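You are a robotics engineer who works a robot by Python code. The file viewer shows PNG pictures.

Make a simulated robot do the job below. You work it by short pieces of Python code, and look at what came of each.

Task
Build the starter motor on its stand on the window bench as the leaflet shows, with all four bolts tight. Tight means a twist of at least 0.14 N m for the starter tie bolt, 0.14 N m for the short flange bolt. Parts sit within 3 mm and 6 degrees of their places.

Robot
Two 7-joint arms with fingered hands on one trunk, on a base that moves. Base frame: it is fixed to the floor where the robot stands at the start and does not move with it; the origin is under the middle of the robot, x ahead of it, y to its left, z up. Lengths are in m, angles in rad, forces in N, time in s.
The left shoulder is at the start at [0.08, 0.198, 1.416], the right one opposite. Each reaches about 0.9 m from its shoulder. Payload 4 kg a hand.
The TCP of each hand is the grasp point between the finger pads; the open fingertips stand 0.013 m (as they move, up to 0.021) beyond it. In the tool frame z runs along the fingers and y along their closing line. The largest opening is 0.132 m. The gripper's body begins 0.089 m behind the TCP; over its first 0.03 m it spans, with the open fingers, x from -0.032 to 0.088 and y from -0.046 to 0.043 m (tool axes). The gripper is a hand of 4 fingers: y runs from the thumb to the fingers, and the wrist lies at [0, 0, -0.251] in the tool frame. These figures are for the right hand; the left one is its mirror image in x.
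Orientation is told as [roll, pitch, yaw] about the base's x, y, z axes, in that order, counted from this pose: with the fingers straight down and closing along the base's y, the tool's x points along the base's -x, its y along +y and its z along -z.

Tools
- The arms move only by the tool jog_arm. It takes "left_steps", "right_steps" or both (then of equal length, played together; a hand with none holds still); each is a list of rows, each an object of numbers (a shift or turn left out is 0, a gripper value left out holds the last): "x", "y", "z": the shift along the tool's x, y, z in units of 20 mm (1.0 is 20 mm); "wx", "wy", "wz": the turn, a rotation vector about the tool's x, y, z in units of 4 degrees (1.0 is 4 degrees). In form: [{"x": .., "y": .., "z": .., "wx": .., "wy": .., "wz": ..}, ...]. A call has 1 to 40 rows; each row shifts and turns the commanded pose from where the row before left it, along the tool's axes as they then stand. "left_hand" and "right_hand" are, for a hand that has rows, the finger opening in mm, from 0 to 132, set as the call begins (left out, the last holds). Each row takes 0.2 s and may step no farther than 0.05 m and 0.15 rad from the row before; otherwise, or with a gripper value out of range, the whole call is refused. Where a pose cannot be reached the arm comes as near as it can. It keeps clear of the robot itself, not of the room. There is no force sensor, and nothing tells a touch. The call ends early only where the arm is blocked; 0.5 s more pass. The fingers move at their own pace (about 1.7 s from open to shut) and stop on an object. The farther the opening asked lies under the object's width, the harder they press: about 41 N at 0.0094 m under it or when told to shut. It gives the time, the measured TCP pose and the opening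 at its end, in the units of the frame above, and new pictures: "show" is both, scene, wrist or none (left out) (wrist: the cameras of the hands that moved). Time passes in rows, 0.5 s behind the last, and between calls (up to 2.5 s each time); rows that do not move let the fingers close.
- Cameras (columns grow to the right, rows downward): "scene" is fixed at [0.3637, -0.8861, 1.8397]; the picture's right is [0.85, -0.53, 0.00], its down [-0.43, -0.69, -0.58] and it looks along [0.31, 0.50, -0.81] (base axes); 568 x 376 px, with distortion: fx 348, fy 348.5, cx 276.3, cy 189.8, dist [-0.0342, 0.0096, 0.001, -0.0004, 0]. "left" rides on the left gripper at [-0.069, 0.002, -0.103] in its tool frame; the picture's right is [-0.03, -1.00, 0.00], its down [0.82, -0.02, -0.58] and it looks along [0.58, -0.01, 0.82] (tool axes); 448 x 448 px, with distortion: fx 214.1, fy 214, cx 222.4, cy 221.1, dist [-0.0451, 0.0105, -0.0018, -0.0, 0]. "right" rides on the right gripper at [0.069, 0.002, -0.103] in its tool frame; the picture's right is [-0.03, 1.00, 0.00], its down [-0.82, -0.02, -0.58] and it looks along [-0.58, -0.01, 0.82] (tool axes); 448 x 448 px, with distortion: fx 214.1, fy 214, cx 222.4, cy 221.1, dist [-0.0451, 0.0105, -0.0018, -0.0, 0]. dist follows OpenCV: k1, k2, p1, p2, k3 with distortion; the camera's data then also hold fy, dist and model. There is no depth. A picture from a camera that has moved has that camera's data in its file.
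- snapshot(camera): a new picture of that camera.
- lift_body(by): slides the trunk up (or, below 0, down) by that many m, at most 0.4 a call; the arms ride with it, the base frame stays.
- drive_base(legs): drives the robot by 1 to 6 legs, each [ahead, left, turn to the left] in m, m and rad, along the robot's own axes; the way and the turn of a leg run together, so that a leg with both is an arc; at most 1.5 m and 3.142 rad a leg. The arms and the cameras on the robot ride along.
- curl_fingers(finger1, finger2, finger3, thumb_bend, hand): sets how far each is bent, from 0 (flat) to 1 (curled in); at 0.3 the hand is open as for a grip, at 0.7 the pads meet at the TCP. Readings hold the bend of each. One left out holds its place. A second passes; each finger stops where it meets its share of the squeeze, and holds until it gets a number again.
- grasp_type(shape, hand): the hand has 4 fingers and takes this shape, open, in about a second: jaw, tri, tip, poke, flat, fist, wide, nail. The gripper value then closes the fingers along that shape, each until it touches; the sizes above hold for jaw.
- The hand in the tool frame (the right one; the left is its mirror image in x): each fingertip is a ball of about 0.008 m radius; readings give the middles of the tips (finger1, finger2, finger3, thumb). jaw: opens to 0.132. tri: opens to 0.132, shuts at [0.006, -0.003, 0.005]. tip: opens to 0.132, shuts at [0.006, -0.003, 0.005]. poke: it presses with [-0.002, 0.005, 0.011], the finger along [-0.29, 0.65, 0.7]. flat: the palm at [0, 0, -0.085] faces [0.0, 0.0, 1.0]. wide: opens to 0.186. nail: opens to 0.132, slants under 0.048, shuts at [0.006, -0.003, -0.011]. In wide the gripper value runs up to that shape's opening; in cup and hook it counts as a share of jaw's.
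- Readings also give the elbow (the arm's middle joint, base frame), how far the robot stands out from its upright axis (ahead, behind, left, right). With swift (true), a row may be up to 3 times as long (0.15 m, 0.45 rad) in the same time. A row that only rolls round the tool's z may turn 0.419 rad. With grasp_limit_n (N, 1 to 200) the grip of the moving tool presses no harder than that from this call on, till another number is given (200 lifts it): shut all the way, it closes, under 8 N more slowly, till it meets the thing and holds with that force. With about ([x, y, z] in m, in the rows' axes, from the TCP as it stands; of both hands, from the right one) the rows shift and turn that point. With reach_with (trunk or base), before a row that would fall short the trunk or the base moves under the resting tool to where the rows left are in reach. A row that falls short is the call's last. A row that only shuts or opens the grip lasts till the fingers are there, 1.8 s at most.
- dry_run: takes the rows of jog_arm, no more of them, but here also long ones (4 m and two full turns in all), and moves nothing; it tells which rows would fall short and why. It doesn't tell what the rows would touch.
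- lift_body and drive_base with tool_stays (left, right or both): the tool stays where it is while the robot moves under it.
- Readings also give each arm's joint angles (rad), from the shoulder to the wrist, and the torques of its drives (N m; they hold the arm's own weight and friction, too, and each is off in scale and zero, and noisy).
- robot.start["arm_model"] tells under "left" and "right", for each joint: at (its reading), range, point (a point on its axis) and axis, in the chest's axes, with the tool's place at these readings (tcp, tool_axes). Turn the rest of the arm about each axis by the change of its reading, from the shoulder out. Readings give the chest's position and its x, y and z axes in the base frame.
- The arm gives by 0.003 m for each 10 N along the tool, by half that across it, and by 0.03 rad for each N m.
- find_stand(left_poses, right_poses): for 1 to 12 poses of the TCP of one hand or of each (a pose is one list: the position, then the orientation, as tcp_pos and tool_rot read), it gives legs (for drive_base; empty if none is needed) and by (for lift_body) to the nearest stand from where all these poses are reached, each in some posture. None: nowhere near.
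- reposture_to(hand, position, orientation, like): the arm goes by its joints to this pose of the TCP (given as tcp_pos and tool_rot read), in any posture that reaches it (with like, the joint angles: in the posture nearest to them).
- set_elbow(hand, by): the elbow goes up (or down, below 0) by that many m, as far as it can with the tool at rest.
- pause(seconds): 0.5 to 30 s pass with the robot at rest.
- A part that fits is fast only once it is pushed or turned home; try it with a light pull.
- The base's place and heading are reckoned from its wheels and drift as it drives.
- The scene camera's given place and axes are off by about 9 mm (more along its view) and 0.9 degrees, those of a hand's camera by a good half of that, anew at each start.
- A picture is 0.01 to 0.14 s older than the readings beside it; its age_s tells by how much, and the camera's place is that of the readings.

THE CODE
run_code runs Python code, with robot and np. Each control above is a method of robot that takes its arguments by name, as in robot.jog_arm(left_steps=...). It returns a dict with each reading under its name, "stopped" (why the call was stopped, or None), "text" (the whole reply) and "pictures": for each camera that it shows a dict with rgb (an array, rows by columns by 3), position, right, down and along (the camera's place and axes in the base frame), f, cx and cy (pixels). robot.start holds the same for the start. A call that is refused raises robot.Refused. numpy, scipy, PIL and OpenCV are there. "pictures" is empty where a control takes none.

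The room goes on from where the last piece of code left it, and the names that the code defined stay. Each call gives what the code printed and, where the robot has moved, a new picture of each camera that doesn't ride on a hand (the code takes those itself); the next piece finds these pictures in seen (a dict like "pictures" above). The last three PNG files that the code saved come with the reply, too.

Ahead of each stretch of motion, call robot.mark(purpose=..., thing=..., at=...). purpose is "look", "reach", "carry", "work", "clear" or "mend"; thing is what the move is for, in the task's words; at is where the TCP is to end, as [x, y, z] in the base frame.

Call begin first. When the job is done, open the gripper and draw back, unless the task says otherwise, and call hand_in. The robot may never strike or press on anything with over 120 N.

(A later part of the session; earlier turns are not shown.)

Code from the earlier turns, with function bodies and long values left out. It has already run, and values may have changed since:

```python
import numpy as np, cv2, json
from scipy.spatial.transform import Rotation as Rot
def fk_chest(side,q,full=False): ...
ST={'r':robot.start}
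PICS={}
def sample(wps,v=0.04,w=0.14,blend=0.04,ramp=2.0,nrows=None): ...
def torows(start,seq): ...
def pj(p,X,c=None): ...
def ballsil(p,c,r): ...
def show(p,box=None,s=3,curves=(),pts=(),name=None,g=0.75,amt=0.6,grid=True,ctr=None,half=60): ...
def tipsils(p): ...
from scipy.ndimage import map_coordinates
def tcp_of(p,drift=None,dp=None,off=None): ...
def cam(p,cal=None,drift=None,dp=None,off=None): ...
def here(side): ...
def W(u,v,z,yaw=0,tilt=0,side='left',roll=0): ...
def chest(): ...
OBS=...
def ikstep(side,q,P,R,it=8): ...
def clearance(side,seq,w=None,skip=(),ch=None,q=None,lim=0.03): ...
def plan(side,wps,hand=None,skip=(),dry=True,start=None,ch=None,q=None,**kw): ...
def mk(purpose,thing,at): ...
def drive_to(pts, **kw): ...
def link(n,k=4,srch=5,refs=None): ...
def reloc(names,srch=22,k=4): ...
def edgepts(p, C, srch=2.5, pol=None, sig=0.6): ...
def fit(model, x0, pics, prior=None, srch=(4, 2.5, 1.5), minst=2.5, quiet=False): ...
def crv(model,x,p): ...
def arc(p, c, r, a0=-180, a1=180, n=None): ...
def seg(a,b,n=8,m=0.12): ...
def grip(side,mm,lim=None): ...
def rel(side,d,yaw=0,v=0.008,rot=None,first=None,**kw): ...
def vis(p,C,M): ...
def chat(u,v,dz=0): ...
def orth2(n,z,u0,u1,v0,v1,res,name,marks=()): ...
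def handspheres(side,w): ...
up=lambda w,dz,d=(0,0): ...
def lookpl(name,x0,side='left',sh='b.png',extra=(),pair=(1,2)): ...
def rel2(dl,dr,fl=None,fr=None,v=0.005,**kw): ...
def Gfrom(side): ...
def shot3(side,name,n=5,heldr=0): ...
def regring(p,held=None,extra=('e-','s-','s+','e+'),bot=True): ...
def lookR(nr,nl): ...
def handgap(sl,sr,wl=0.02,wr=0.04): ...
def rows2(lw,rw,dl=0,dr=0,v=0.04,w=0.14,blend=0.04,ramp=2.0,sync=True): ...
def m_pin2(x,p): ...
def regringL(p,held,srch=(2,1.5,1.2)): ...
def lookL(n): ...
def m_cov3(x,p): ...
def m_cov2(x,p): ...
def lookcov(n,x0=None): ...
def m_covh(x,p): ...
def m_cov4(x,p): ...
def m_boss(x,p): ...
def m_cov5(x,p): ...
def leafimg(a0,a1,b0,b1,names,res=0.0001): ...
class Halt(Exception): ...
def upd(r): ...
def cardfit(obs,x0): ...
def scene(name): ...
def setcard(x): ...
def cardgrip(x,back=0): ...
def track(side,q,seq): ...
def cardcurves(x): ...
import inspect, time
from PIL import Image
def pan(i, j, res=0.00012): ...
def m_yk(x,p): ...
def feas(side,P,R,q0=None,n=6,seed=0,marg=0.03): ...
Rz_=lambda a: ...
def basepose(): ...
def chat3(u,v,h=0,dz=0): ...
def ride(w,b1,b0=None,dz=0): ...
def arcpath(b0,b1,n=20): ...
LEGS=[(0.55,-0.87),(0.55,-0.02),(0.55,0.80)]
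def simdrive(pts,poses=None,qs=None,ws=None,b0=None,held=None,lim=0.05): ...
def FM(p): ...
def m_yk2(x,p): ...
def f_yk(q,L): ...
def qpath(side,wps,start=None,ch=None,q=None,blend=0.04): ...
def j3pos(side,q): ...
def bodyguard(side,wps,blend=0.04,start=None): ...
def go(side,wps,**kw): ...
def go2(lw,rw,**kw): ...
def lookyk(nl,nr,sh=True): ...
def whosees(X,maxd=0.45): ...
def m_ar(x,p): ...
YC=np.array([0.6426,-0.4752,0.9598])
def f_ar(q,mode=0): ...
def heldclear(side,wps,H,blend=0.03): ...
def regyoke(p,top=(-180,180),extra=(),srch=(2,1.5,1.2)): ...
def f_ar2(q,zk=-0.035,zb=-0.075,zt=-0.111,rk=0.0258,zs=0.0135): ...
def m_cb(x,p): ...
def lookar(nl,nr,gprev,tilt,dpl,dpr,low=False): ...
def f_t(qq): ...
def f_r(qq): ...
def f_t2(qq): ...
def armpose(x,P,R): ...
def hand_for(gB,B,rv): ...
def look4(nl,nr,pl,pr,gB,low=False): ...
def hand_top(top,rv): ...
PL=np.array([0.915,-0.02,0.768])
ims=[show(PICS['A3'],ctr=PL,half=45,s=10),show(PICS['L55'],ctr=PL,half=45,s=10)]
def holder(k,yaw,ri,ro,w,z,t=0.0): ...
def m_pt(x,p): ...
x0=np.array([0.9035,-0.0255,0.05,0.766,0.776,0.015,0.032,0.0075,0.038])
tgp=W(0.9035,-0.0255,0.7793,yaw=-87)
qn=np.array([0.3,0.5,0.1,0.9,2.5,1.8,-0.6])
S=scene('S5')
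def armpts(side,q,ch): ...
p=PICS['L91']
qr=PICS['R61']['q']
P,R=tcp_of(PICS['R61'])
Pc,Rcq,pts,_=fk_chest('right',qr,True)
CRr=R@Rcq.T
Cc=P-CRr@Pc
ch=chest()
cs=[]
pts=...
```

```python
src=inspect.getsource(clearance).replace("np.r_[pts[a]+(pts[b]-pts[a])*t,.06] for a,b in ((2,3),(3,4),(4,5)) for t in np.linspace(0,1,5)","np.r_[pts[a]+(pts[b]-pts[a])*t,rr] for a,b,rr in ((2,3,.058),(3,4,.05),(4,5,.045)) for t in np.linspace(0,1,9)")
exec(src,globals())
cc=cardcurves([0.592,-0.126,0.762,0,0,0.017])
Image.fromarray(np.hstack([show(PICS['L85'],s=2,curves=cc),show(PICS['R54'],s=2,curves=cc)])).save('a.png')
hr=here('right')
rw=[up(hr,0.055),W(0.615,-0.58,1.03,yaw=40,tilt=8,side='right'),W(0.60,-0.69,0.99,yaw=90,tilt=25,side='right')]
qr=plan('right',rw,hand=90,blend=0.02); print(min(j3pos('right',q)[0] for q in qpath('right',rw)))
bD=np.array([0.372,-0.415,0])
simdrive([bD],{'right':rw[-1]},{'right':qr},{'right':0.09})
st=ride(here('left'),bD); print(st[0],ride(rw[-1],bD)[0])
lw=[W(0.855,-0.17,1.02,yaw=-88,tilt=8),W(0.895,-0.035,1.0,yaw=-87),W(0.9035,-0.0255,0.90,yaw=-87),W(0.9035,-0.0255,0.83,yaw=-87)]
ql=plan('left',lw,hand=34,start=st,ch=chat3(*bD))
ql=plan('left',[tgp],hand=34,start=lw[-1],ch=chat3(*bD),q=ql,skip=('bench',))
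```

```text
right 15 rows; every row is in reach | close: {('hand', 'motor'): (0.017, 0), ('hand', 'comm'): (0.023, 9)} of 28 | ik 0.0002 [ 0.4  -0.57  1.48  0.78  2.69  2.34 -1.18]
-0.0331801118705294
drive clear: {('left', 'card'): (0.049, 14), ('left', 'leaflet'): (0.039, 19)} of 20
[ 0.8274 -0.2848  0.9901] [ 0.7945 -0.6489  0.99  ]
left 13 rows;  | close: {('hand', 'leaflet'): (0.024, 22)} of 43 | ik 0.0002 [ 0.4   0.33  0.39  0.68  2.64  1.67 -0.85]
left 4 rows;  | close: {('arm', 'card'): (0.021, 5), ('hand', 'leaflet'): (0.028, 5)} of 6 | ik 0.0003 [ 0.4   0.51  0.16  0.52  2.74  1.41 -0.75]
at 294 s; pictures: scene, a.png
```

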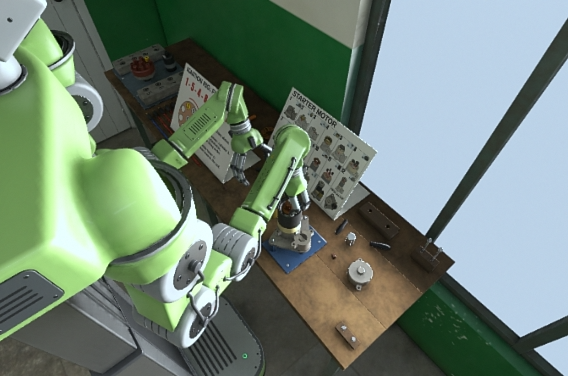

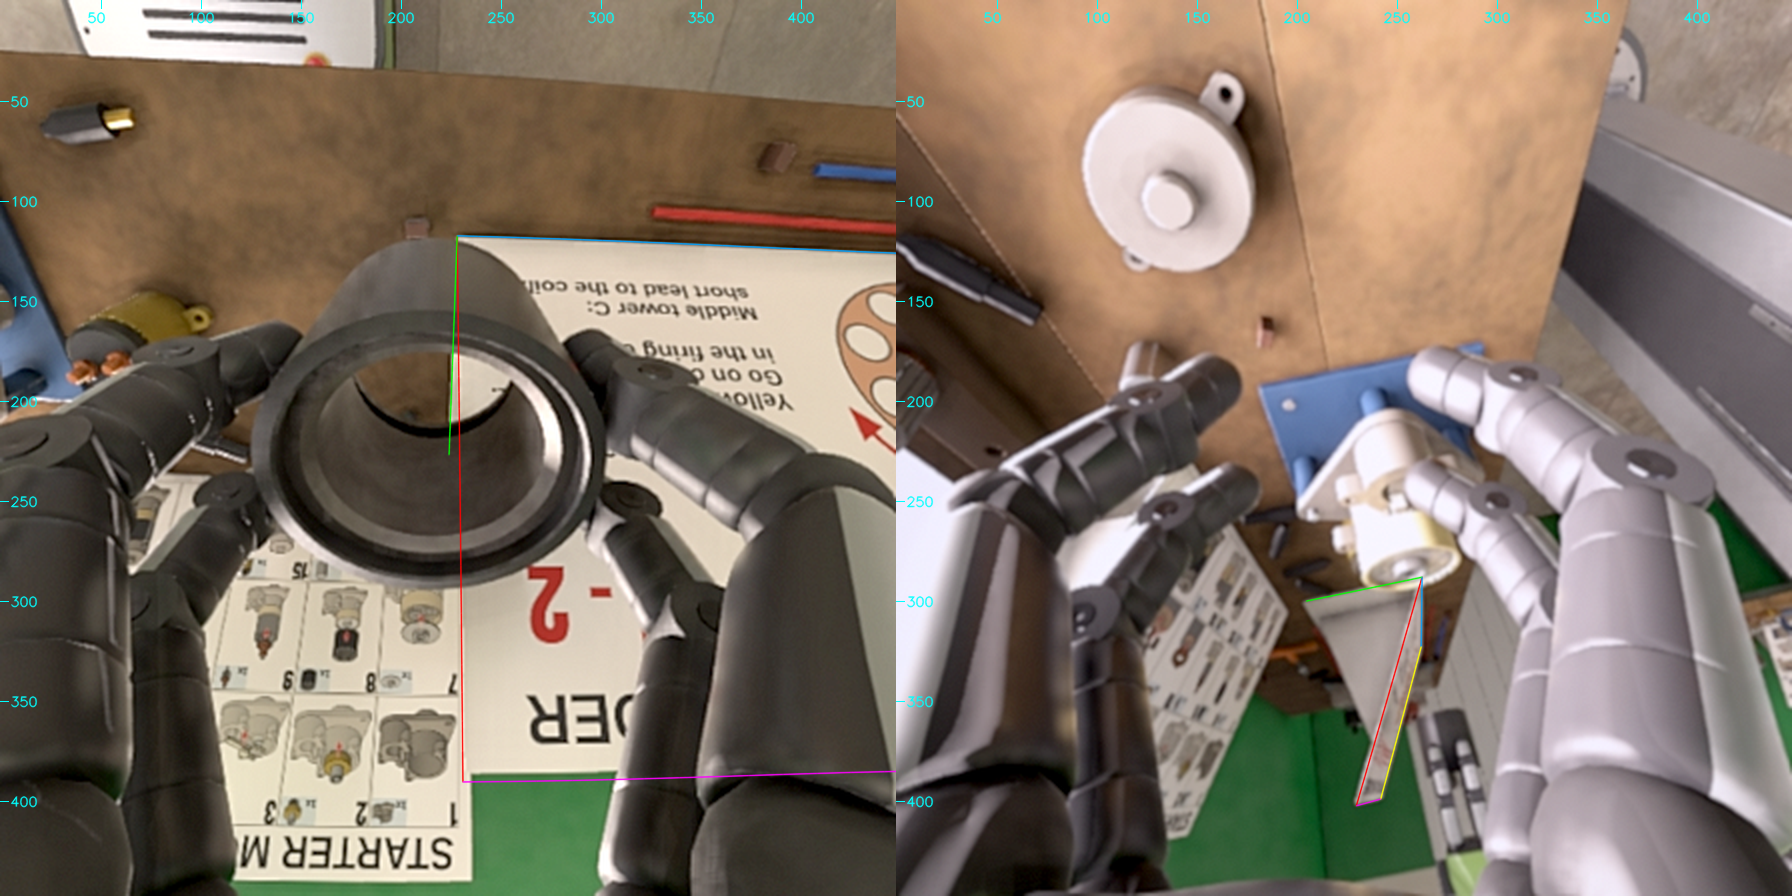

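```python
rw=[up(hr,0.05),W(0.665,-0.56,1.02,yaw=40,tilt=6,side='right'),W(0.655,-0.69,0.985,yaw=103,tilt=24,side='right')]
qr=plan('right',rw,hand=90,blend=0.02); print(min(j3pos('right',q)[0] for q in qpath('right',rw,blend=0.02)))
bb=simdrive([bD],{'right':rw[-1]},{'right':qr},{'right':0.09})
mk('clear','armature',rw[-1][0])
go('right',rw,hand=90,blend=0.02,w=0.15)
bb=simdrive([bD])
if min([v[0] for v in bb.values()]+[1])>0.025:
    mk('reach','brush plate',tgp[0])
    drive_to([tuple(bD)])
    p=shot3('left','L105'); q_=shot3('right','R77'); reloc(['L105','R77'],srch=10)
    print(basepose(),here('left')[0],here('right')[0],chest()[0])
```

```text
right 17 rows; every row is in reach | close: {('hand', 'motor'): (0.017, 0), ('hand', 'comm'): (0.013, 11)} of 28 | ik 0.0003 [ 0.32 -0.19  1.34  0.49  2.65  2.33 -1.34]
0.00738242528992712
drive clear: {('left', 'card'): (0.049, 14), ('left', 'leaflet'): (0.039, 19)} of 20
right 16 rows; at [ 0.6554 -0.6876  0.9847] err mm [ 0.4  2.4 -0.3] deg [-0.12  0.02 -0.18] grip 0.088 q [0.309, -0.206, 1.319, 0.543, 2.634, 2.36, -1.342] t 298.5
drive clear: {('left', 'card'): (0.048, 14), ('left', 'leaflet'): (0.04, 19)} of 20
stand 10 chest [ 0.3745 -0.4126  1.4321] heading 0.11
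L105 [('L91', 123, [0.6, -3.1]), ('L2', 30, [-0.3, -2.6]), ('R3', 51, [1.1, -3.7]), ('L74', 56, [-0.2, -2.6])]
R77 [('R3', 91, [0.0, -0.4]), ('R14', 56, [-0.4, -0.4]), ('R1', 78, [-0.1, -0.3]), ('R2', 52, [-0.3, -0.4])]
L105 [('L91', 116, [0.0, 0.1]), ('L2', 32, [0.0, 0.1]), ('R3', 60, [0.5, 0.0]), ('L74', 51, [-0.2, 0.0])]
R77 [('R3', 84, [0.2, 0.1]), ('R14', 55, [-0.3, -0.1]), ('R1', 79, [0.2, 0.1]), ('R2', 59, [0.1, 0.2])]
drift 10 [3.2 1.8 5.7]
L105 [ 0.  -0.2  0.4 -1.  -1.1  1.7]
R77 [-0.   0.2  0.3  2.4  0.2 -1.8]
[ 0.3683 -0.4124  0.0007] [ 0.8276 -0.2851  0.9889] [ 0.8506 -0.6468  0.9855] [ 0.3743 -0.4146  1.4321]
at 301 s; pictures: scene
```

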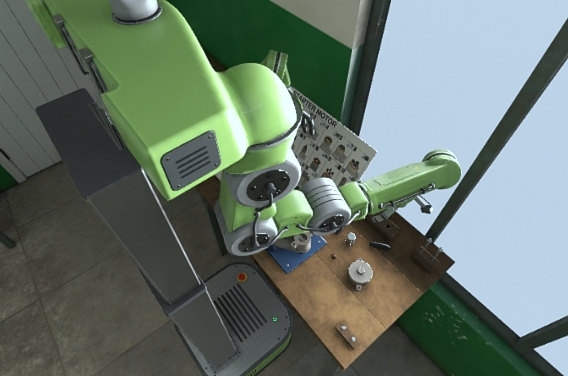

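```python
lw=[W(0.85,-0.17,1.025,yaw=-88,tilt=8),W(0.893,-0.03,1.01,yaw=-88),W(0.903,-0.022,0.92,yaw=-88),W(0.903,-0.0235,0.835,yaw=-88)]
ql=plan('left',lw,hand=36,blend=0.03)
plan('left',[W(0.903,-0.0255,0.779,yaw=-88)],hand=36,start=lw[-1],q=ql,skip=('bench',))
go('left',lw,hand=36,blend=0.03,v=0.035)
```

```text
left 13 rows; every row is in reach | close: {} of 44 | ik 0.0002 [ 0.41  0.34  0.38  0.68  2.63  1.69 -0.88]
left 4 rows;  | close: {('arm', 'card'): (0.023, 5), ('hand', 'leaflet'): (0.029, 5)} of 6 | ik 0.0003 [ 0.4   0.55  0.13  0.5   2.75  1.39 -0.76]
left 15 rows; at [ 0.9014 -0.0229  0.8359] err mm [-1.6  0.6  0.9] deg [ 0.04  0.05 -0.15] grip 0.0347 q [0.407, 0.337, 0.38, 0.721, 2.615, 1.726, -0.902] t 305.0
at 305 s; pictures: scene
```

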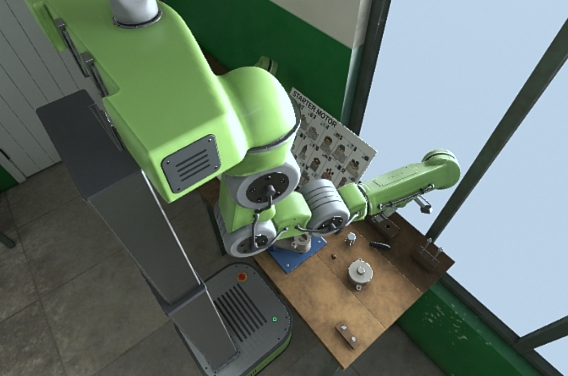

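```python
p=shot3('left','L106'); S=scene('S6')
print(link('L106',refs={'A3','L80','L105','L75'}))
x0=np.array([0.9035,-0.0255,0.0,0.766,0.776,0.015,0.031,0.007,0.038])
def m_pt(x,p):
    u,v,yaw,zp,zh,ri,ro,w,R_=x; c=np.array([u,v,0]); C=[arc(p,[u,v,zp],R_,-180,180,60)]
    for k in range(4): C+=[s+c for s in holder(k,yaw,ri,ro,w,zh)]
    return [vis(p,k,FM(p)) for k in C] if p['name']!='A3' else C[1:]
show(p,s=2.2,name='a.png')
show(p,ctr=[0.904,-0.025,0.77],half=62,s=8,curves=crv(m_pt,x0,p),name='b.png')
plan('left',[W(0.903,-0.0255,0.779,yaw=-88)],hand=36,skip=('bench',))
```

```text
[('A3', 0, None), ('L75', 0, None), ('L105', 0, None)]
a.png L106 box (0, 0, 448, 448) s 2.2
b.png L106 box (158, 108, 282, 232) s 8
left 4 rows; every row is in reach | close: {('arm', 'card'): (0.02, 5), ('hand', 'leaflet'): (0.029, 5)} of 6 | ik 0.0003 [ 0.4   0.55  0.12  0.52  2.74  1.41 -0.77]
at 305 s; pictures: scene, a.png, b.png
```

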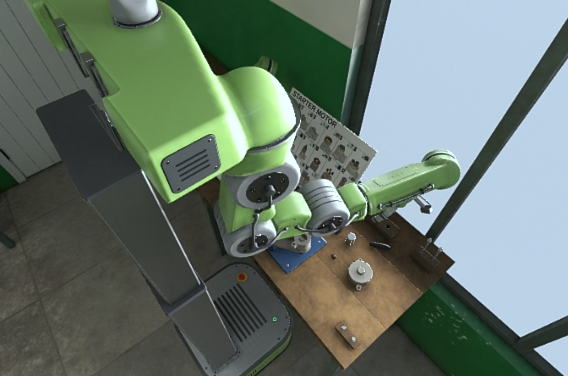

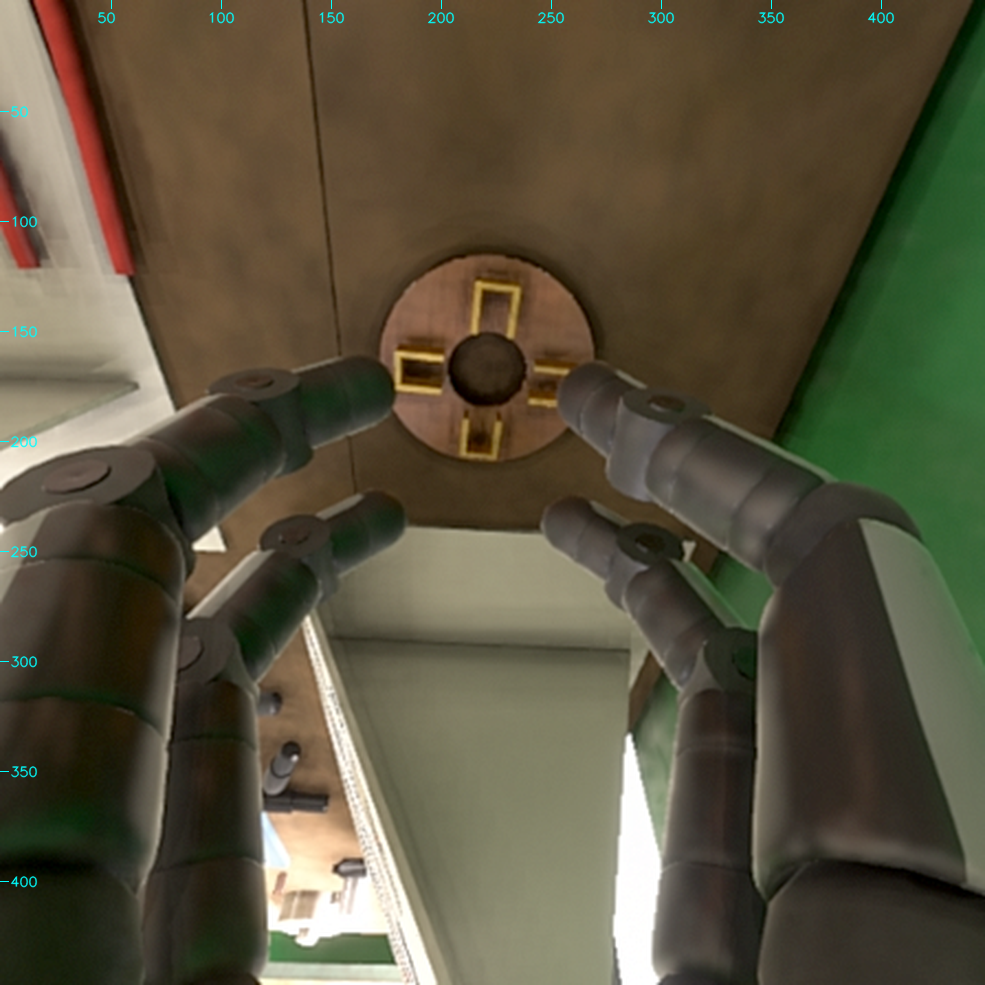

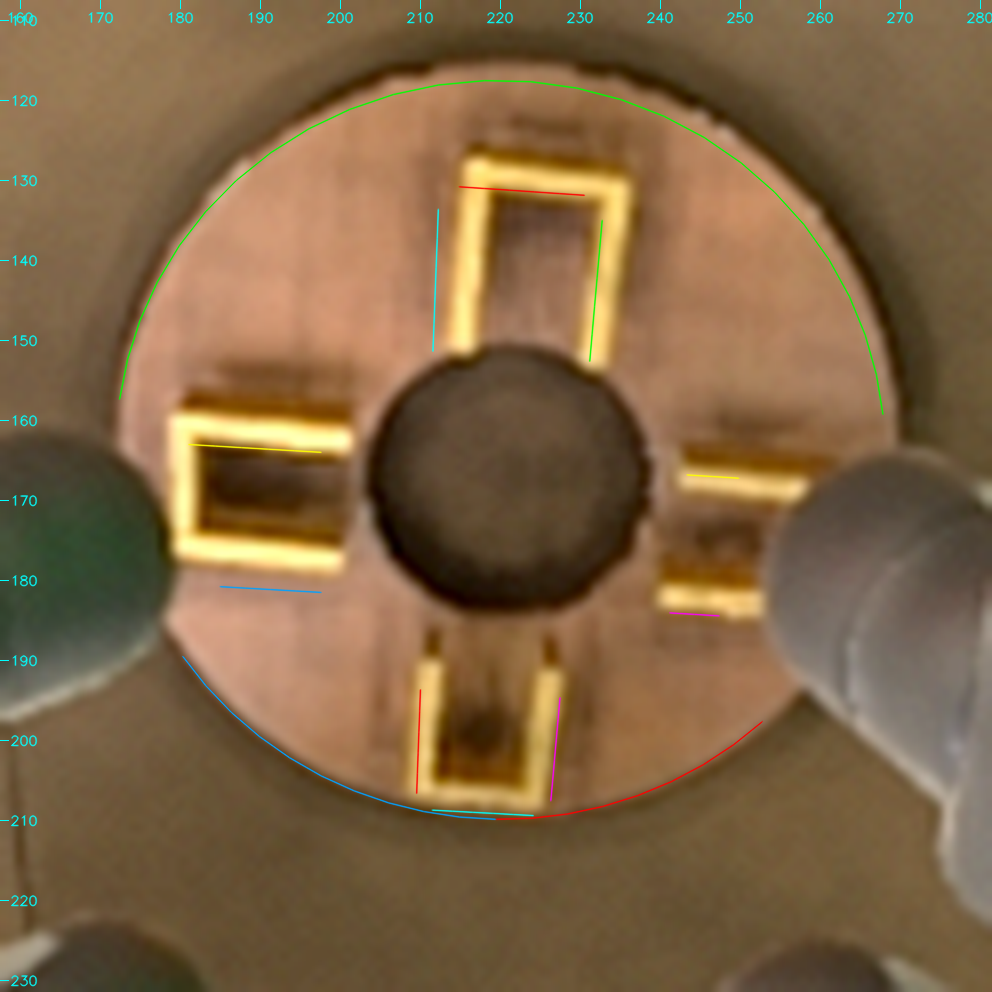

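```python
def plate_local(q,h,ri,ro,w,t,rh,R_=0.0382,rim=(-180,180),which=range(4),hole=True):
    C=[arc(q,[0,0,0],R_,*rim,60)] if rim else []
    if hole: C.append(arc(q,[0,0,0],rh,-80,80,20))
    for k in which: C+=holder(k,0,ri,ro,w,h)+holder(k,0,ri,ro-t,w-t,h)
    return C
def m_pt(x,p):
    Z=Rz_(x[3]); c=np.array(x[:3]); q={'_o':Z.T@(cam(p)[0]-c),'side':p['side']}
    C=[k@Z.T+c for k in plate_local(q,*x[4:])]
    return [vis(p,k,FM(p)) for k in C]
x0=np.array([0.9048,-0.0245,0.766,0.02,0.009,0.016,0.031,0.007,0.002,0.014])
def m_pt0(x,p): return m_pt(np.r_[x,x0[4:]],p)[:2]
xx=fit(m_pt0,x0[:4],[p],prior=[0.003,0.003,0.0005,0.01],srch=(3,2,1.5)); x0[:4]=xx
xP=fit(m_pt,x0,[p],prior=[0.003,0.003,0.002,0.05,0.002,0.0005,0.001,0.001,0.0005,0.001],srch=(1.3,1.2,1.0,1.0))
show(p,ctr=[0.904,-0.025,0.77],half=62,s=8,curves=crv(m_pt,xP,p),name='b.png')
show(PICS['A3'],ctr=[0.904,-0.025,0.77],half=45,s=10,curves=[c[0] for c in m_pt(xP,PICS['A3'])],name='a.png')
```

```text
fit [904.2 -24.4 766.3  20. ] +- [ 0.11  0.12  0.32 10.  ] rms px 0.23 n 66
fit [904.2 -24.4 766.5   1.6   8.3  16.   29.6   6.1   0.1  14.2] +- [0.07 0.14 0.4  3.02 0.36 0.5  0.14 0.09 0.11 0.14] rms px 0.23 n 178
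b.png L106 box (158, 108, 282, 232) s 8
a.png A3 box (324, 95, 414, 185) s 10
at 305 s; pictures: b.png, a.png
```

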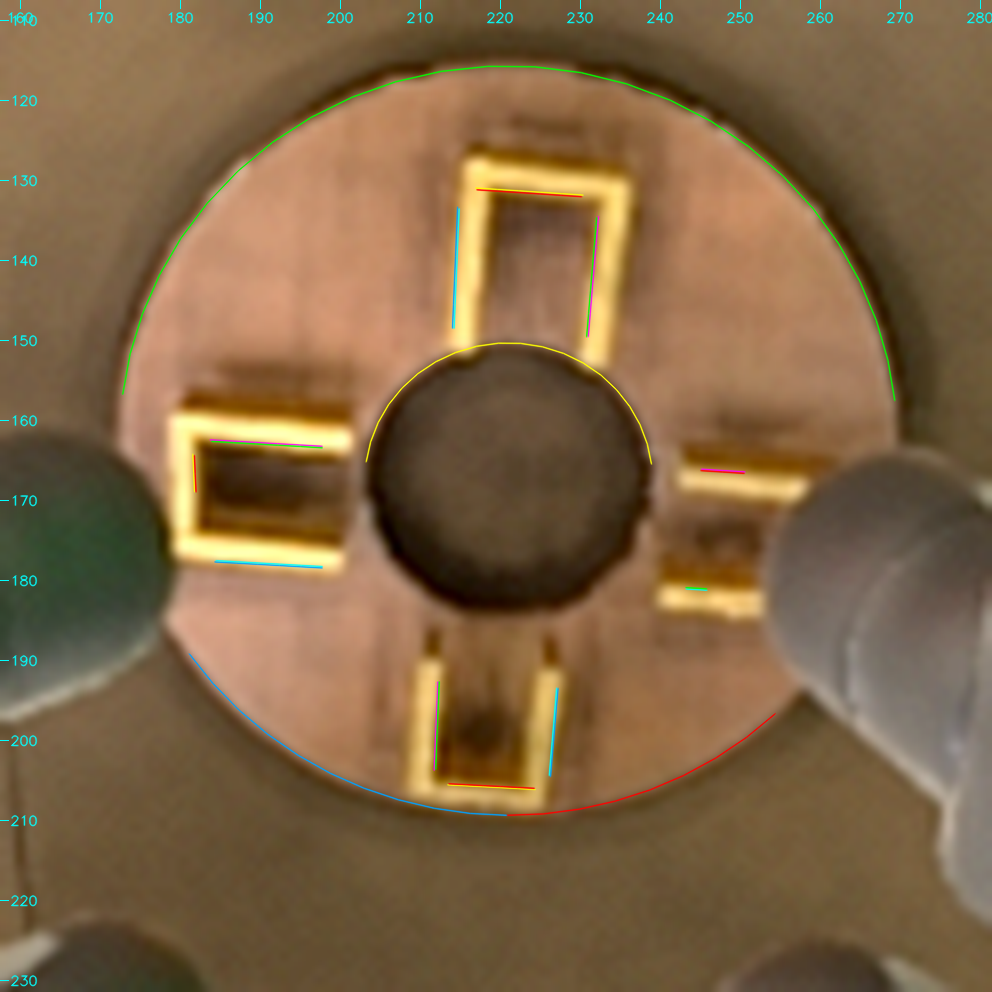

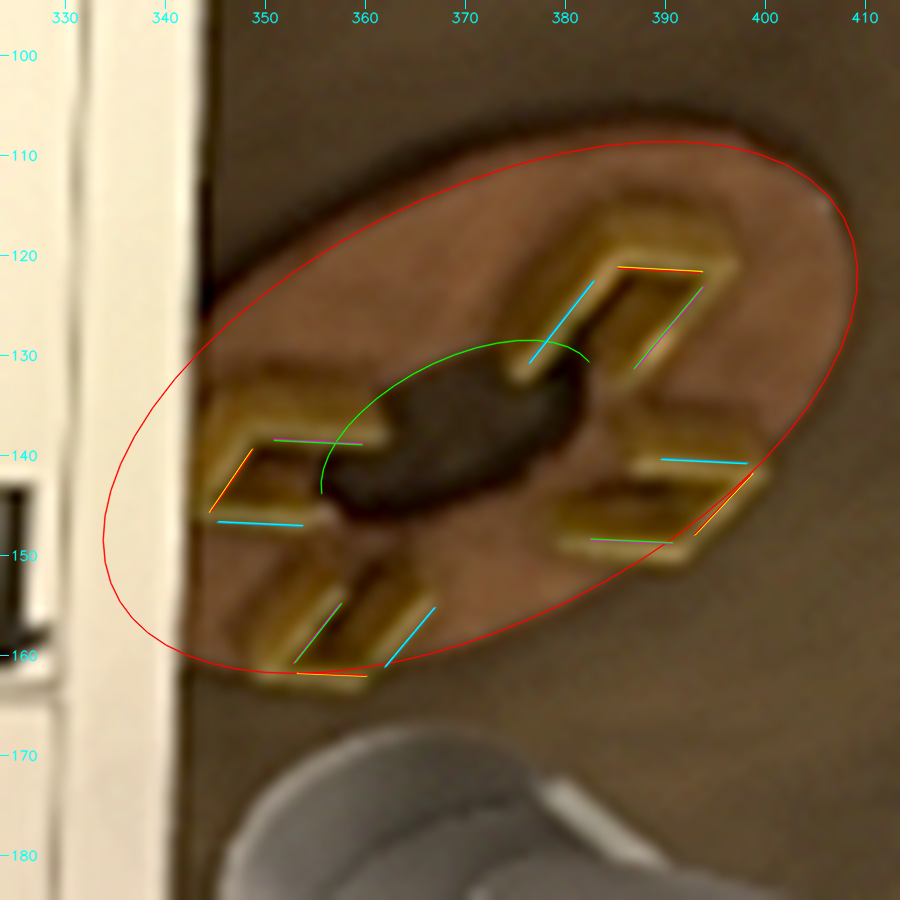

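```python
class Ridge(np.ndarray): pass
if '_edgepts' not in globals(): _edgepts=edgepts
def edgepts(p,C,srch=2.5,pol=None,sig=0.6):
    if not isinstance(C,Ridge): return _edgepts(p,C,srch,pol,sig)
    C=np.asarray(C)
    if '_lum' not in p: p['_lum']=cv2.GaussianBlur(p['rgb'].astype(np.float32)@np.float32([0.5,0.6,-0.1]),(0,0),0.7)
    a=p['_lum']; uv=pj(p,C); t=np.gradient(uv,axis=0); t/=np.linalg.norm(t,axis=1,keepdims=True)+1e-9; n=np.c_[t[:,1],-t[:,0]]
    hw=p.get('_hw',2.2); k=int(hw*10); s=np.arange(-srch-hw-0.1,srch+hw+0.11,0.1); Q=uv[:,None]+n[:,None]*s[None,:,None]
    V=map_coordinates(a,[Q[...,1],Q[...,0]],order=3,mode='nearest'); g=V[:,k:-k]-0.5*(V[:,:-2*k]+V[:,2*k:]); sc=s[k:-k]
    j=(g*np.exp(-0.5*(sc/(srch*1.5))**2)).argmax(1); st=g[np.arange(len(g)),j]*((j>0)&(j<g.shape[1]-1))
    return uv+n*sc[j][:,None],n,np.maximum(st,0)*0.6
def plate_local(q,h,ro,w,rh,R_=0.0382,rim=(-180,180),which=range(4),hole=(-80,80),ri=0.016):
    C=[arc(q,[0,0,0],R_,*rim,60)] if rim else []
    if hole: C.append(arc(q,[0,0,0],rh,*hole,20))
    for k in which: C+=[s.view(Ridge) for s in holder(k,0,ri,ro,w,h)]
    return C
x0=np.array([0.9042,-0.0244,0.7663,0.005,0.0083,0.0305,0.0058,0.014])
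xP=fit(m_pt,x0,[p],prior=[0.003,0.003,0.002,0.05,0.002,0.002,0.001,0.001],srch=(2.5,1.5,1.2,1.0))
a=show(p,ctr=[0.904,-0.025,0.77],half=56,s=8,curves=crv(m_pt,xP,p))
PICS['A3']['_hw']=1.5; dpA=PICS['A3']['dp'].copy()
def m_ptA(x,p):
    if p['name']!='A3': return m_pt(x[:8],p)
    y=x[:8].copy(); y[:2]+=x[8:10]; Z=Rz_(y[3]); c=y[:3]; q={'_o':Z.T@(cam(p)[0]-c),'side':'left'}
    return [k@Z.T+c for k in plate_local(q,*y[4:],rim=(-150,-5),hole=None)]
xPA=fit(m_ptA,np.r_[xP,0,0],[p,PICS['A3']],prior=[0.003,0.003,0.002,0.05,0.002,0.002,0.001,0.001,0.002,0.002],srch=(2,1.5,1.2,1.0))
b=show(PICS['A3'],ctr=[0.904,-0.025,0.77],half=56,s=8,curves=crv(m_ptA,xPA,PICS['A3']))
Image.fromarray(np.hstack([a,b])).save('a.png')
```

```text
fit [904.2 -24.4 766.6 -47.6   8.5  30.7   6.   14.2] +- [0.07 0.14 0.4  3.67 0.39 0.15 0.08 0.14] rms px 0.16 n 119
fit [904.2 -24.4 766.6 -48.1   8.3  30.6   6.   14.2  -0.1  -0.8] +- [0.07 0.13 0.35 3.31 0.23 0.14 0.08 0.13 0.28 0.47] rms px 0.21 n 247
at 305 s; pictures: a.png
```

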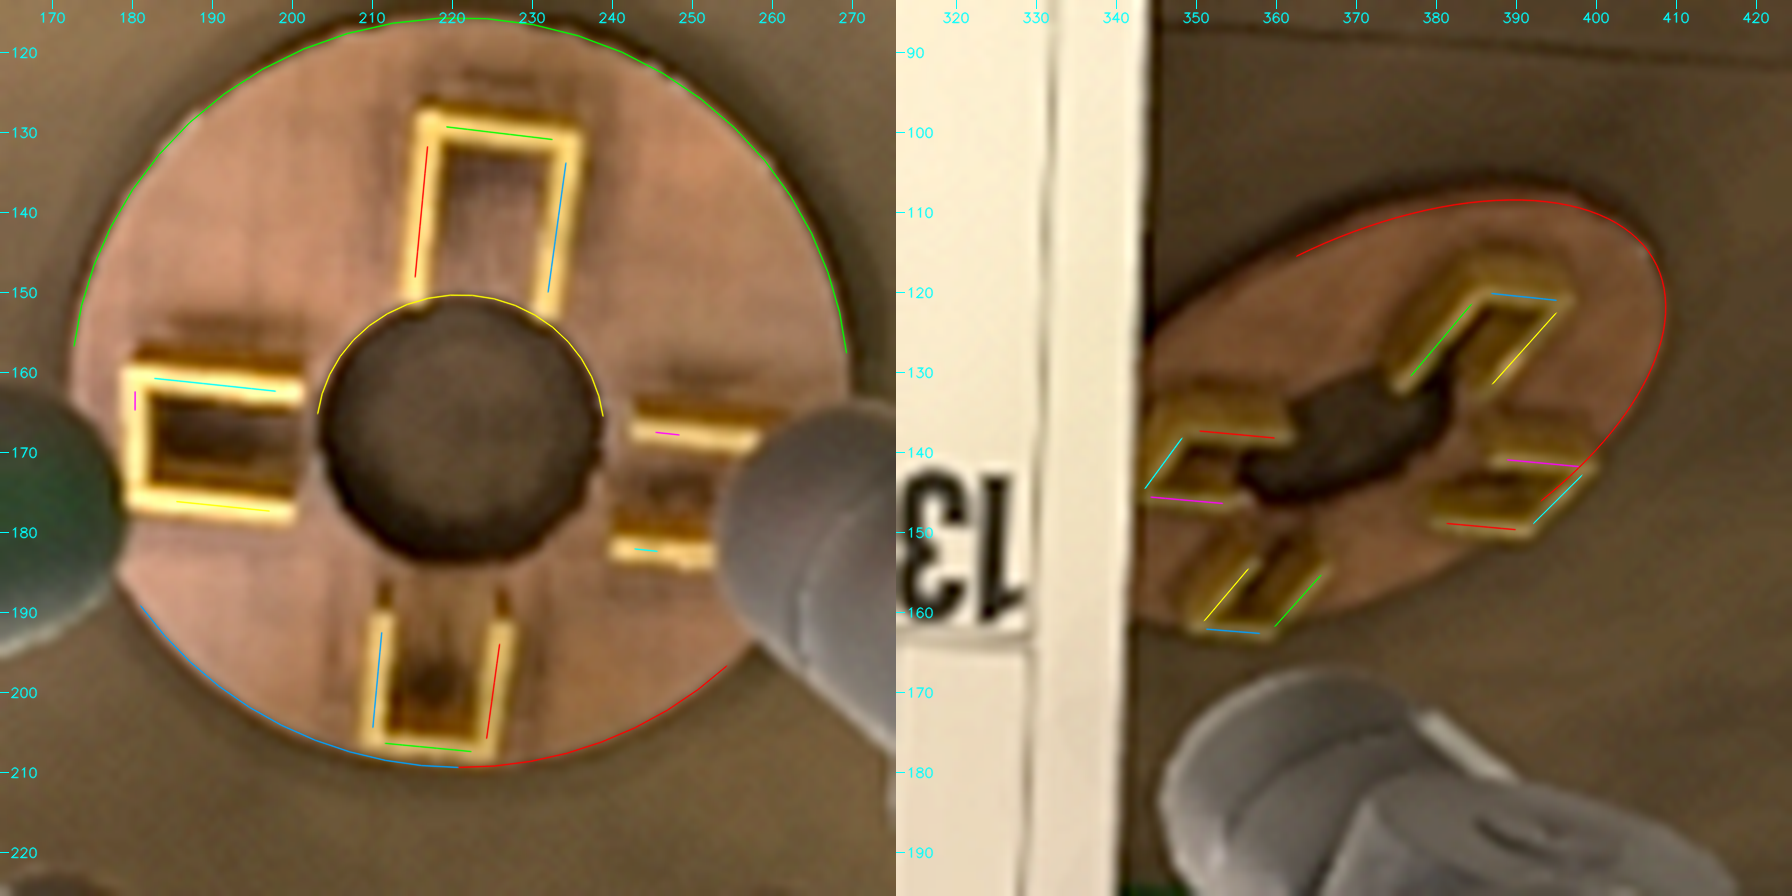

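```python
print([(n,p['shape'],p['grip']) for n,p in PICS.items() if p.get('shape')=='nail'])
ims=[show(PICS[n],box=(150,160,290,300),s=6,curves=tipsils(PICS[n])) for n in ('L53','L55')]
Image.fromarray(np.hstack(ims)).save('a.png')
```

```text
[('L43', 'nail', 0.0355), ('L44', 'nail', 0.0358), ('L45', 'nail', 0.0357), ('L46', 'nail', 0.0052), ('L47', 'nail', 0.0052), ('L48', 'nail', 0.0052), ('L49', 'nail', 0.0053), ('L50', 'nail', 0.0053), ('L51', 'nail', 0.0259), ('L52', 'nail', 0.0362), ('R29', 'nail', 0.0361), ('L53', 'nail', 0.0362), ('R30', 'nail', 0.0361), ('L54', 'nail', 0.0365), ('R31', 'nail', 0.0361), ('L55', 'nail', 0.0083), ('R32', 'nail', 0.0054), ('L56', 'nail', 0.0082), ('R33', 'nail', 0.0053), ('R34', 'nail', 0.0053), ('L57', 'nail', 0.0082), ('R35', 'nail', 0.0053), ('L58', 'nail', 0.0082), ('R36', 'nail', 0.0053), ('L59', 'nail', 0.0082), ('R37', 'nail', 0.0053), ('L60', 'nail', 0.0082), ('R38', 'nail', 0.0053), ('L61', 'nail', 0.0082), ('R39', 'nail', 0.0248), ('L62', 'nail', 0.0082), ('L63', 'nail', 0.0079), ('R40', 'nail', 0.0249), ('L64', 'nail', 0.0079), ('L65', 'nail', 0.0079), ('L66', 'nail', 0.0265), ('R41', 'nail', 0.0249), ('L67', 'nail', 0.0368), ('L68', 'nail', 0.0224), ('L69', 'nail', 0.0), ('L70', 'nail', 0.0), ('R42', 'nail', 0.0249), ('L71', 'nail', 0.0), ('R43', 'nail', 0.0249), ('L72', 'nail', 0.0), ('R44', 'nail', 0.0249), ('L73', 'nail', 0.0212), ('R45', 'nail', 0.0249), ('R46', 'nail', 0.0249), ('R47', 'nail', 0.0249)]
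at 305 s; pictures: a.png
```

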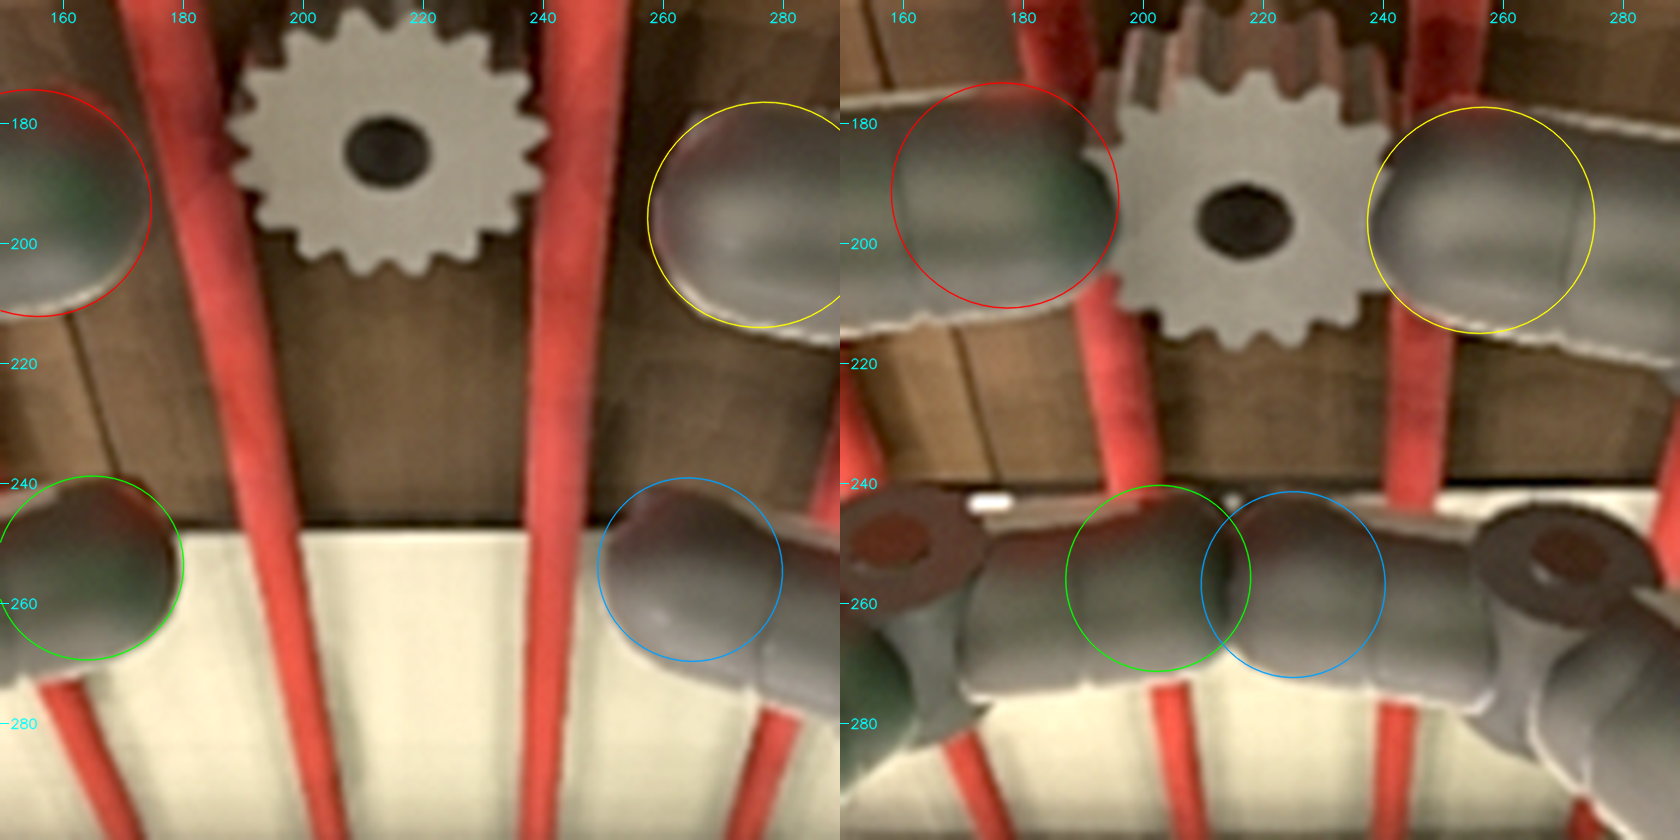

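```python
yawP=np.degrees(xP[3])-90
tg=W(xP[0],xP[1],xP[2]+0.0087-0.011,yaw=yawP); print(tg[0],yawP)
plan('left',[up(tg,0.03),tg],hand=26,skip=('bench',))
print(chest()[0],ST['r']['trunk travel left (down, up)'])
print(robot.dry_run(left_steps=torows(here('left'),sample([here('left'),up(tg,0.03),up(tg,-0.004)],v=0.015)))['text'])
for n in ('L44','L45','L46','L53','L68'): print(n,PICS[n]['grip'],PICS[n]['tips'].tolist())
```

```text
[ 0.9042 -0.0244  0.7643] -92.7299658614167
left 4 rows; every row is in reach | close: {('arm', 'card'): (0.022, 5), ('hand', 'leaflet'): (0.026, 7)} of 8 | ik 0.0003 [ 0.4   0.68 -0.01  0.41  2.78  1.28 -0.8 ]
[ 0.3706 -0.4128  1.4276] [-0.833, 0.007]
every row is in reach
left fingertips at the last pose, as now bent (base frame): [[0.874, 0.093, 0.755], [0.876, 0.057, 0.755], [0.928, 0.06, 0.755], [0.925, 0.096, 0.754]]
L44 0.0358 [[-0.0182, 0.0262, -0.011], [0.0181, 0.0256, -0.0111], [0.0183, -0.0252, -0.0112], [-0.0182, -0.0263, -0.0106]]
L45 0.0357 [[-0.0182, 0.0262, -0.011], [0.0181, 0.0256, -0.0111], [0.0183, -0.0252, -0.0112], [-0.0176, -0.0266, -0.0114]]
L46 0.0052 [[-0.0176, 0.0045, -0.0095], [0.0179, 0.0182, -0.0113], [0.0177, -0.0183, -0.0095], [-0.0178, -0.0081, -0.0102]]
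L53 0.0362 [[-0.0177, 0.0256, -0.0114], [0.0184, 0.0263, -0.0108], [0.0171, -0.0263, -0.0107], [-0.0184, -0.0261, -0.0115]]
L68 0.0224 [[-0.0186, 0.0189, -0.0109], [0.0184, 0.0204, -0.0106], [0.0186, -0.0204, -0.011], [-0.0181, -0.0199, -0.0111]]
at 305 s; pictures: scene
```

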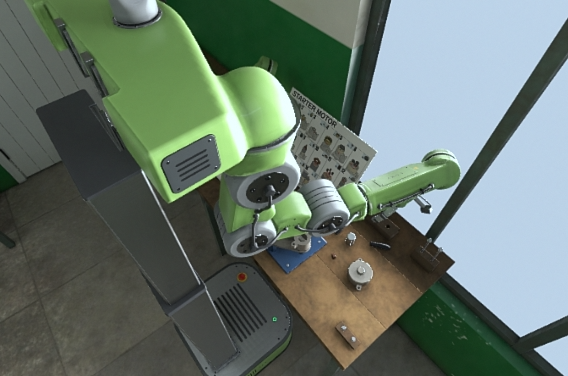

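```python
upd(robot.grasp_type(shape='nail',hand='left'))
go('left',[up(tg,0.04),up(tg,0.012)],hand=26,v=0.012,blend=0.01,grasp_limit_n=16,post=1)
```

```text
left 7 rows; at [ 0.9059 -0.0264  0.7765] err mm [ 1.7 -2.   0.3] deg [-0.05  0.    0.02] grip 0.0293 q [0.398, 0.572, 0.106, 0.506, 2.745, 1.4, -0.845] t 308.0
at 308 s; pictures: scene
```

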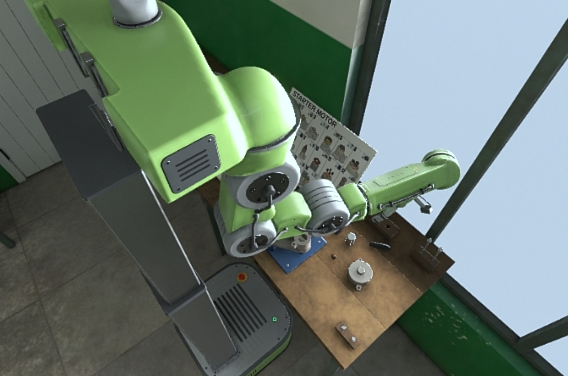

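```python
p=shot3('left','L107'); p['_hw']=3
dimP=np.array([0.0083,0.0306,0.006,0.0142])
def m_p2(x,p): return m_pt(np.r_[x,dimP],p)
x=fit(m_p2,xP[:4],[p],prior=[0.003,0.003,0.0015,0.02],srch=(4,2.5,1.5,1.2))
P,R=tcp_of(p); print(R.T@(x[:3]-P)*1000, np.degrees(x[3]), np.degrees(np.arctan2(R[1,0],R[0,0])),R[:,2],p['tips'])
show(p,ctr=x[:3],half=100,s=5,curves=crv(m_p2,x,p)+tipsils(p),name='a.png')
plan('left',[tg],hand=26,skip=('bench',)); print(chest()[0])
```

```text
fit [904.5 -25.1 767.1 -46.1] +- [0.06 0.09 0.19 2.83] rms px 0.21 n 97
[-1.2047  1.4368  9.4824] -2.6394046063187253 -92.70603364889821 [-0.0001 -0.0009 -1.    ] [[-0.0176  0.02   -0.0122]
 [ 0.0172  0.0204 -0.0114]
 [ 0.0177 -0.0214 -0.0108]
 [-0.0185 -0.0224 -0.0109]]
a.png L107 box (113, 103, 313, 303) s 5
left 2 rows; every row is in reach | close: {('hand', 'leaflet'): (0.026, 0), ('arm', 'card'): (0.023, 0)} of 2 | ik 0.0 [ 0.4   0.68 -0.01  0.41  2.78  1.28 -0.8 ]
[ 0.3706 -0.4127  1.4276]
at 308 s; pictures: scene, a.png
```

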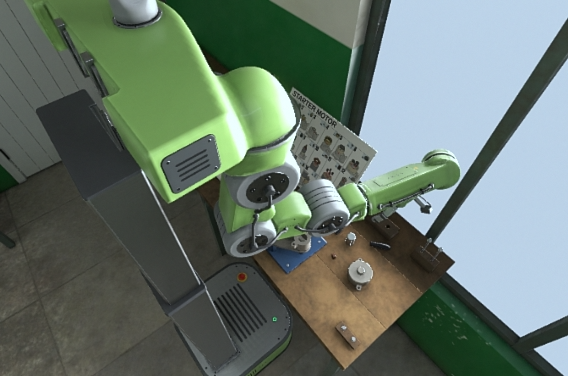

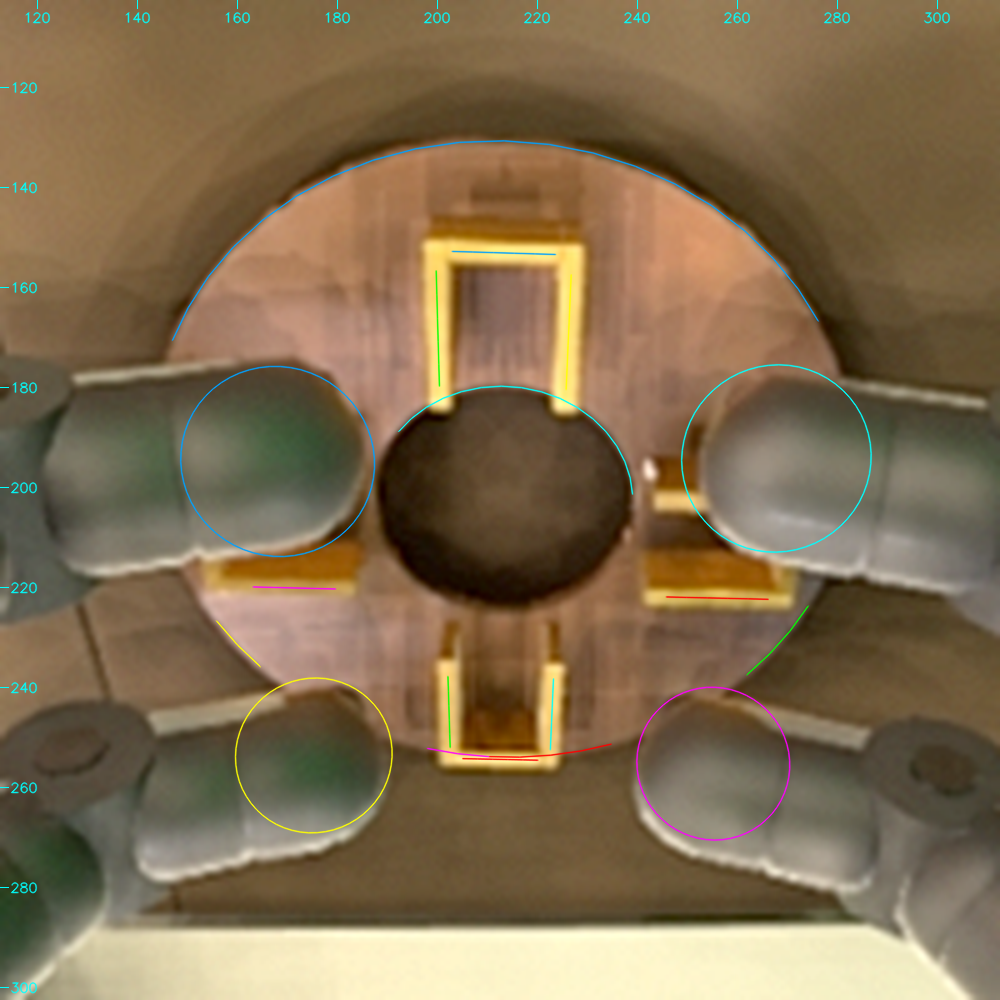

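```python
d=x[:3]-P
rel('left',[d[0]*0.9,d[1]*0.9,-0.0126],first=[d[0]*0.9,d[1]*0.9,-0.003],v=0.004)
p=shot3('left','L108'); p['_hw']=3
x=fit(m_p2,x,[p],prior=[0.003,0.003,0.0015,0.02],srch=(4,2.5,1.5,1.2))
P,R=tcp_of(p); print(R.T@(x[:3]-P)*1000, np.degrees(x[3]),p['tips'],ST['r']['left_joint torques'])
show(p,ctr=x[:3],half=100,s=5,curves=crv(m_p2,x,p)+tipsils(p),name='a.png')
```

```text
left 6 rows; at [ 0.9049 -0.0232  0.763 ] err mm [ 0.2  2.  -1. ] deg [ 0.06  0.01 -0.03] grip 0.025 q [0.401, 0.644, 0.03, 0.45, 2.772, 1.323, -0.822] t 309.4
fit [904.7 -23.9 766.3 -49. ] +- [0.05 0.09 0.15 2.52] rms px 0.2 n 105
[ 0.7651  0.1677 -3.3268] -2.8064201755458718 [[-0.0182  0.0204 -0.0105]
 [ 0.0182  0.021  -0.0113]
 [ 0.0177 -0.0214 -0.0108]
 [-0.0177 -0.0215 -0.0117]] [0.07, 19.15, 10.53, 3.39, -0.02, -0.21, 0.1]
a.png L108 box (115, 119, 315, 319) s 5
at 309 s; pictures: scene, a.png
```

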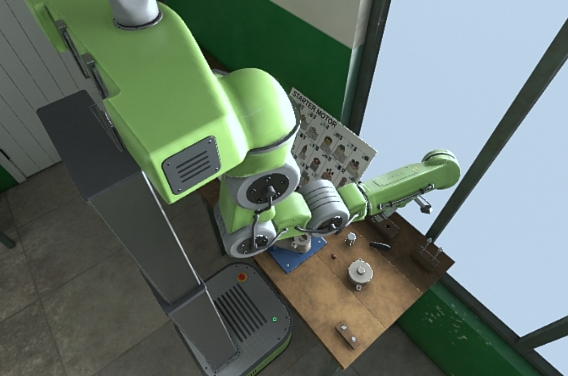

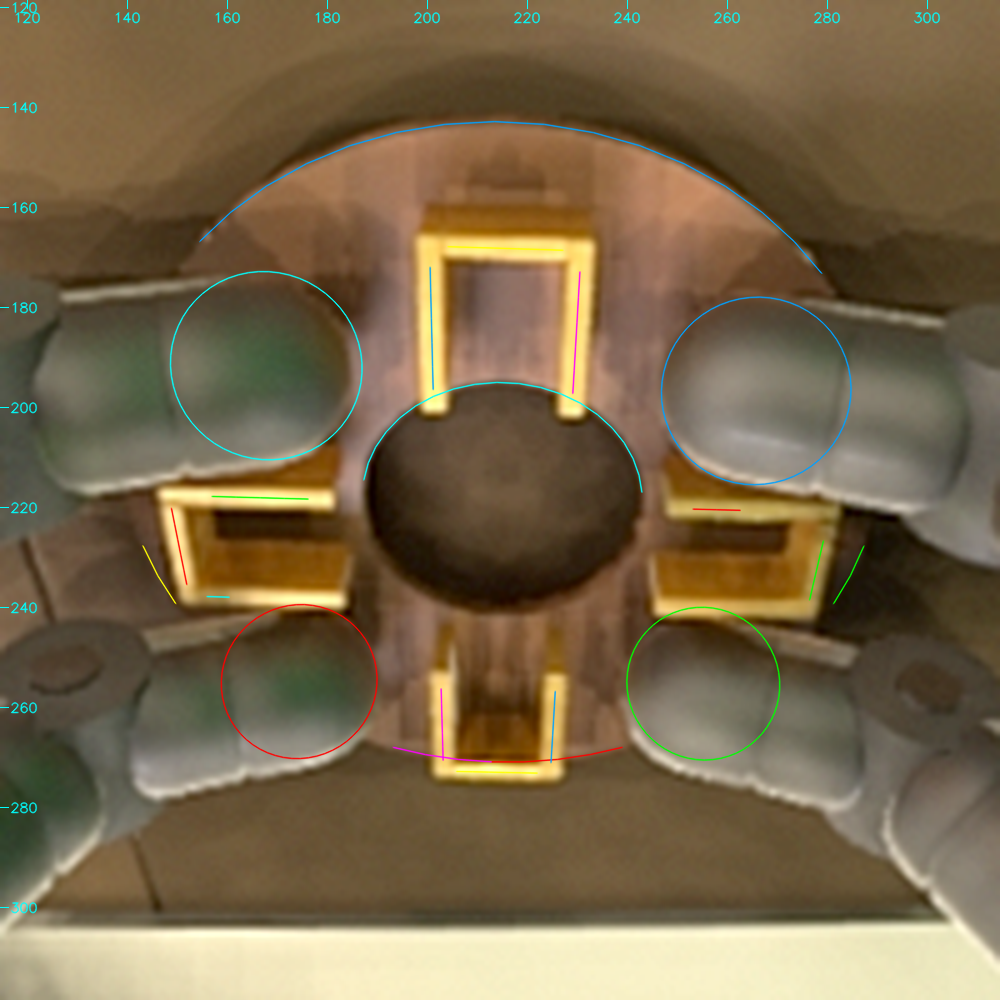

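```python
grip('left',0,6)
p=shot3('left','L109'); p['_hw']=3
def f_pl(q): return plate_local(q,*dimP)
def m_p6(x,p):
    Z=Rot.from_rotvec([x[4],x[5],0]).as_matrix()@Rz_(x[3]); c=np.array(x[:3]); q={'_o':Z.T@(cam(p)[0]-c),'side':p['side']}
    return [vis(p,k@Z.T+c,FM(p)) for k in plate_local(q,*dimP)]
x6p=fit(m_p6,np.r_[x,0,0],[p],prior=[0.003,0.003,0.002,0.03,0.03,0.03],srch=(3,2,1.5,1.2))
P,R=tcp_of(p); print(R.T@(x6p[:3]-P)*1000)
show(p,ctr=x[:3],half=100,s=5,curves=crv(m_p6,x6p,p)+tipsils(p),name='a.png')
```

```text
left tips [[-0.0177, 0.0134, -0.0104], [0.0179, 0.0139, -0.011], [0.0187, -0.0137, -0.0105], [-0.0179, -0.0138, -0.0104]] bend [0.72, 0.72, 0.72, 0.57] grip 0.0135 t 310.1
fit [904.5 -24.  766.3 -48.1  -1.7   3.3] +- [0.1  0.14 0.23 3.97 5.57 7.2 ] rms px 0.21 n 61
[ 0.5473  0.0298 -3.3293]
a.png L109 box (115, 119, 315, 319) s 5
at 310 s; pictures: scene, a.png
```

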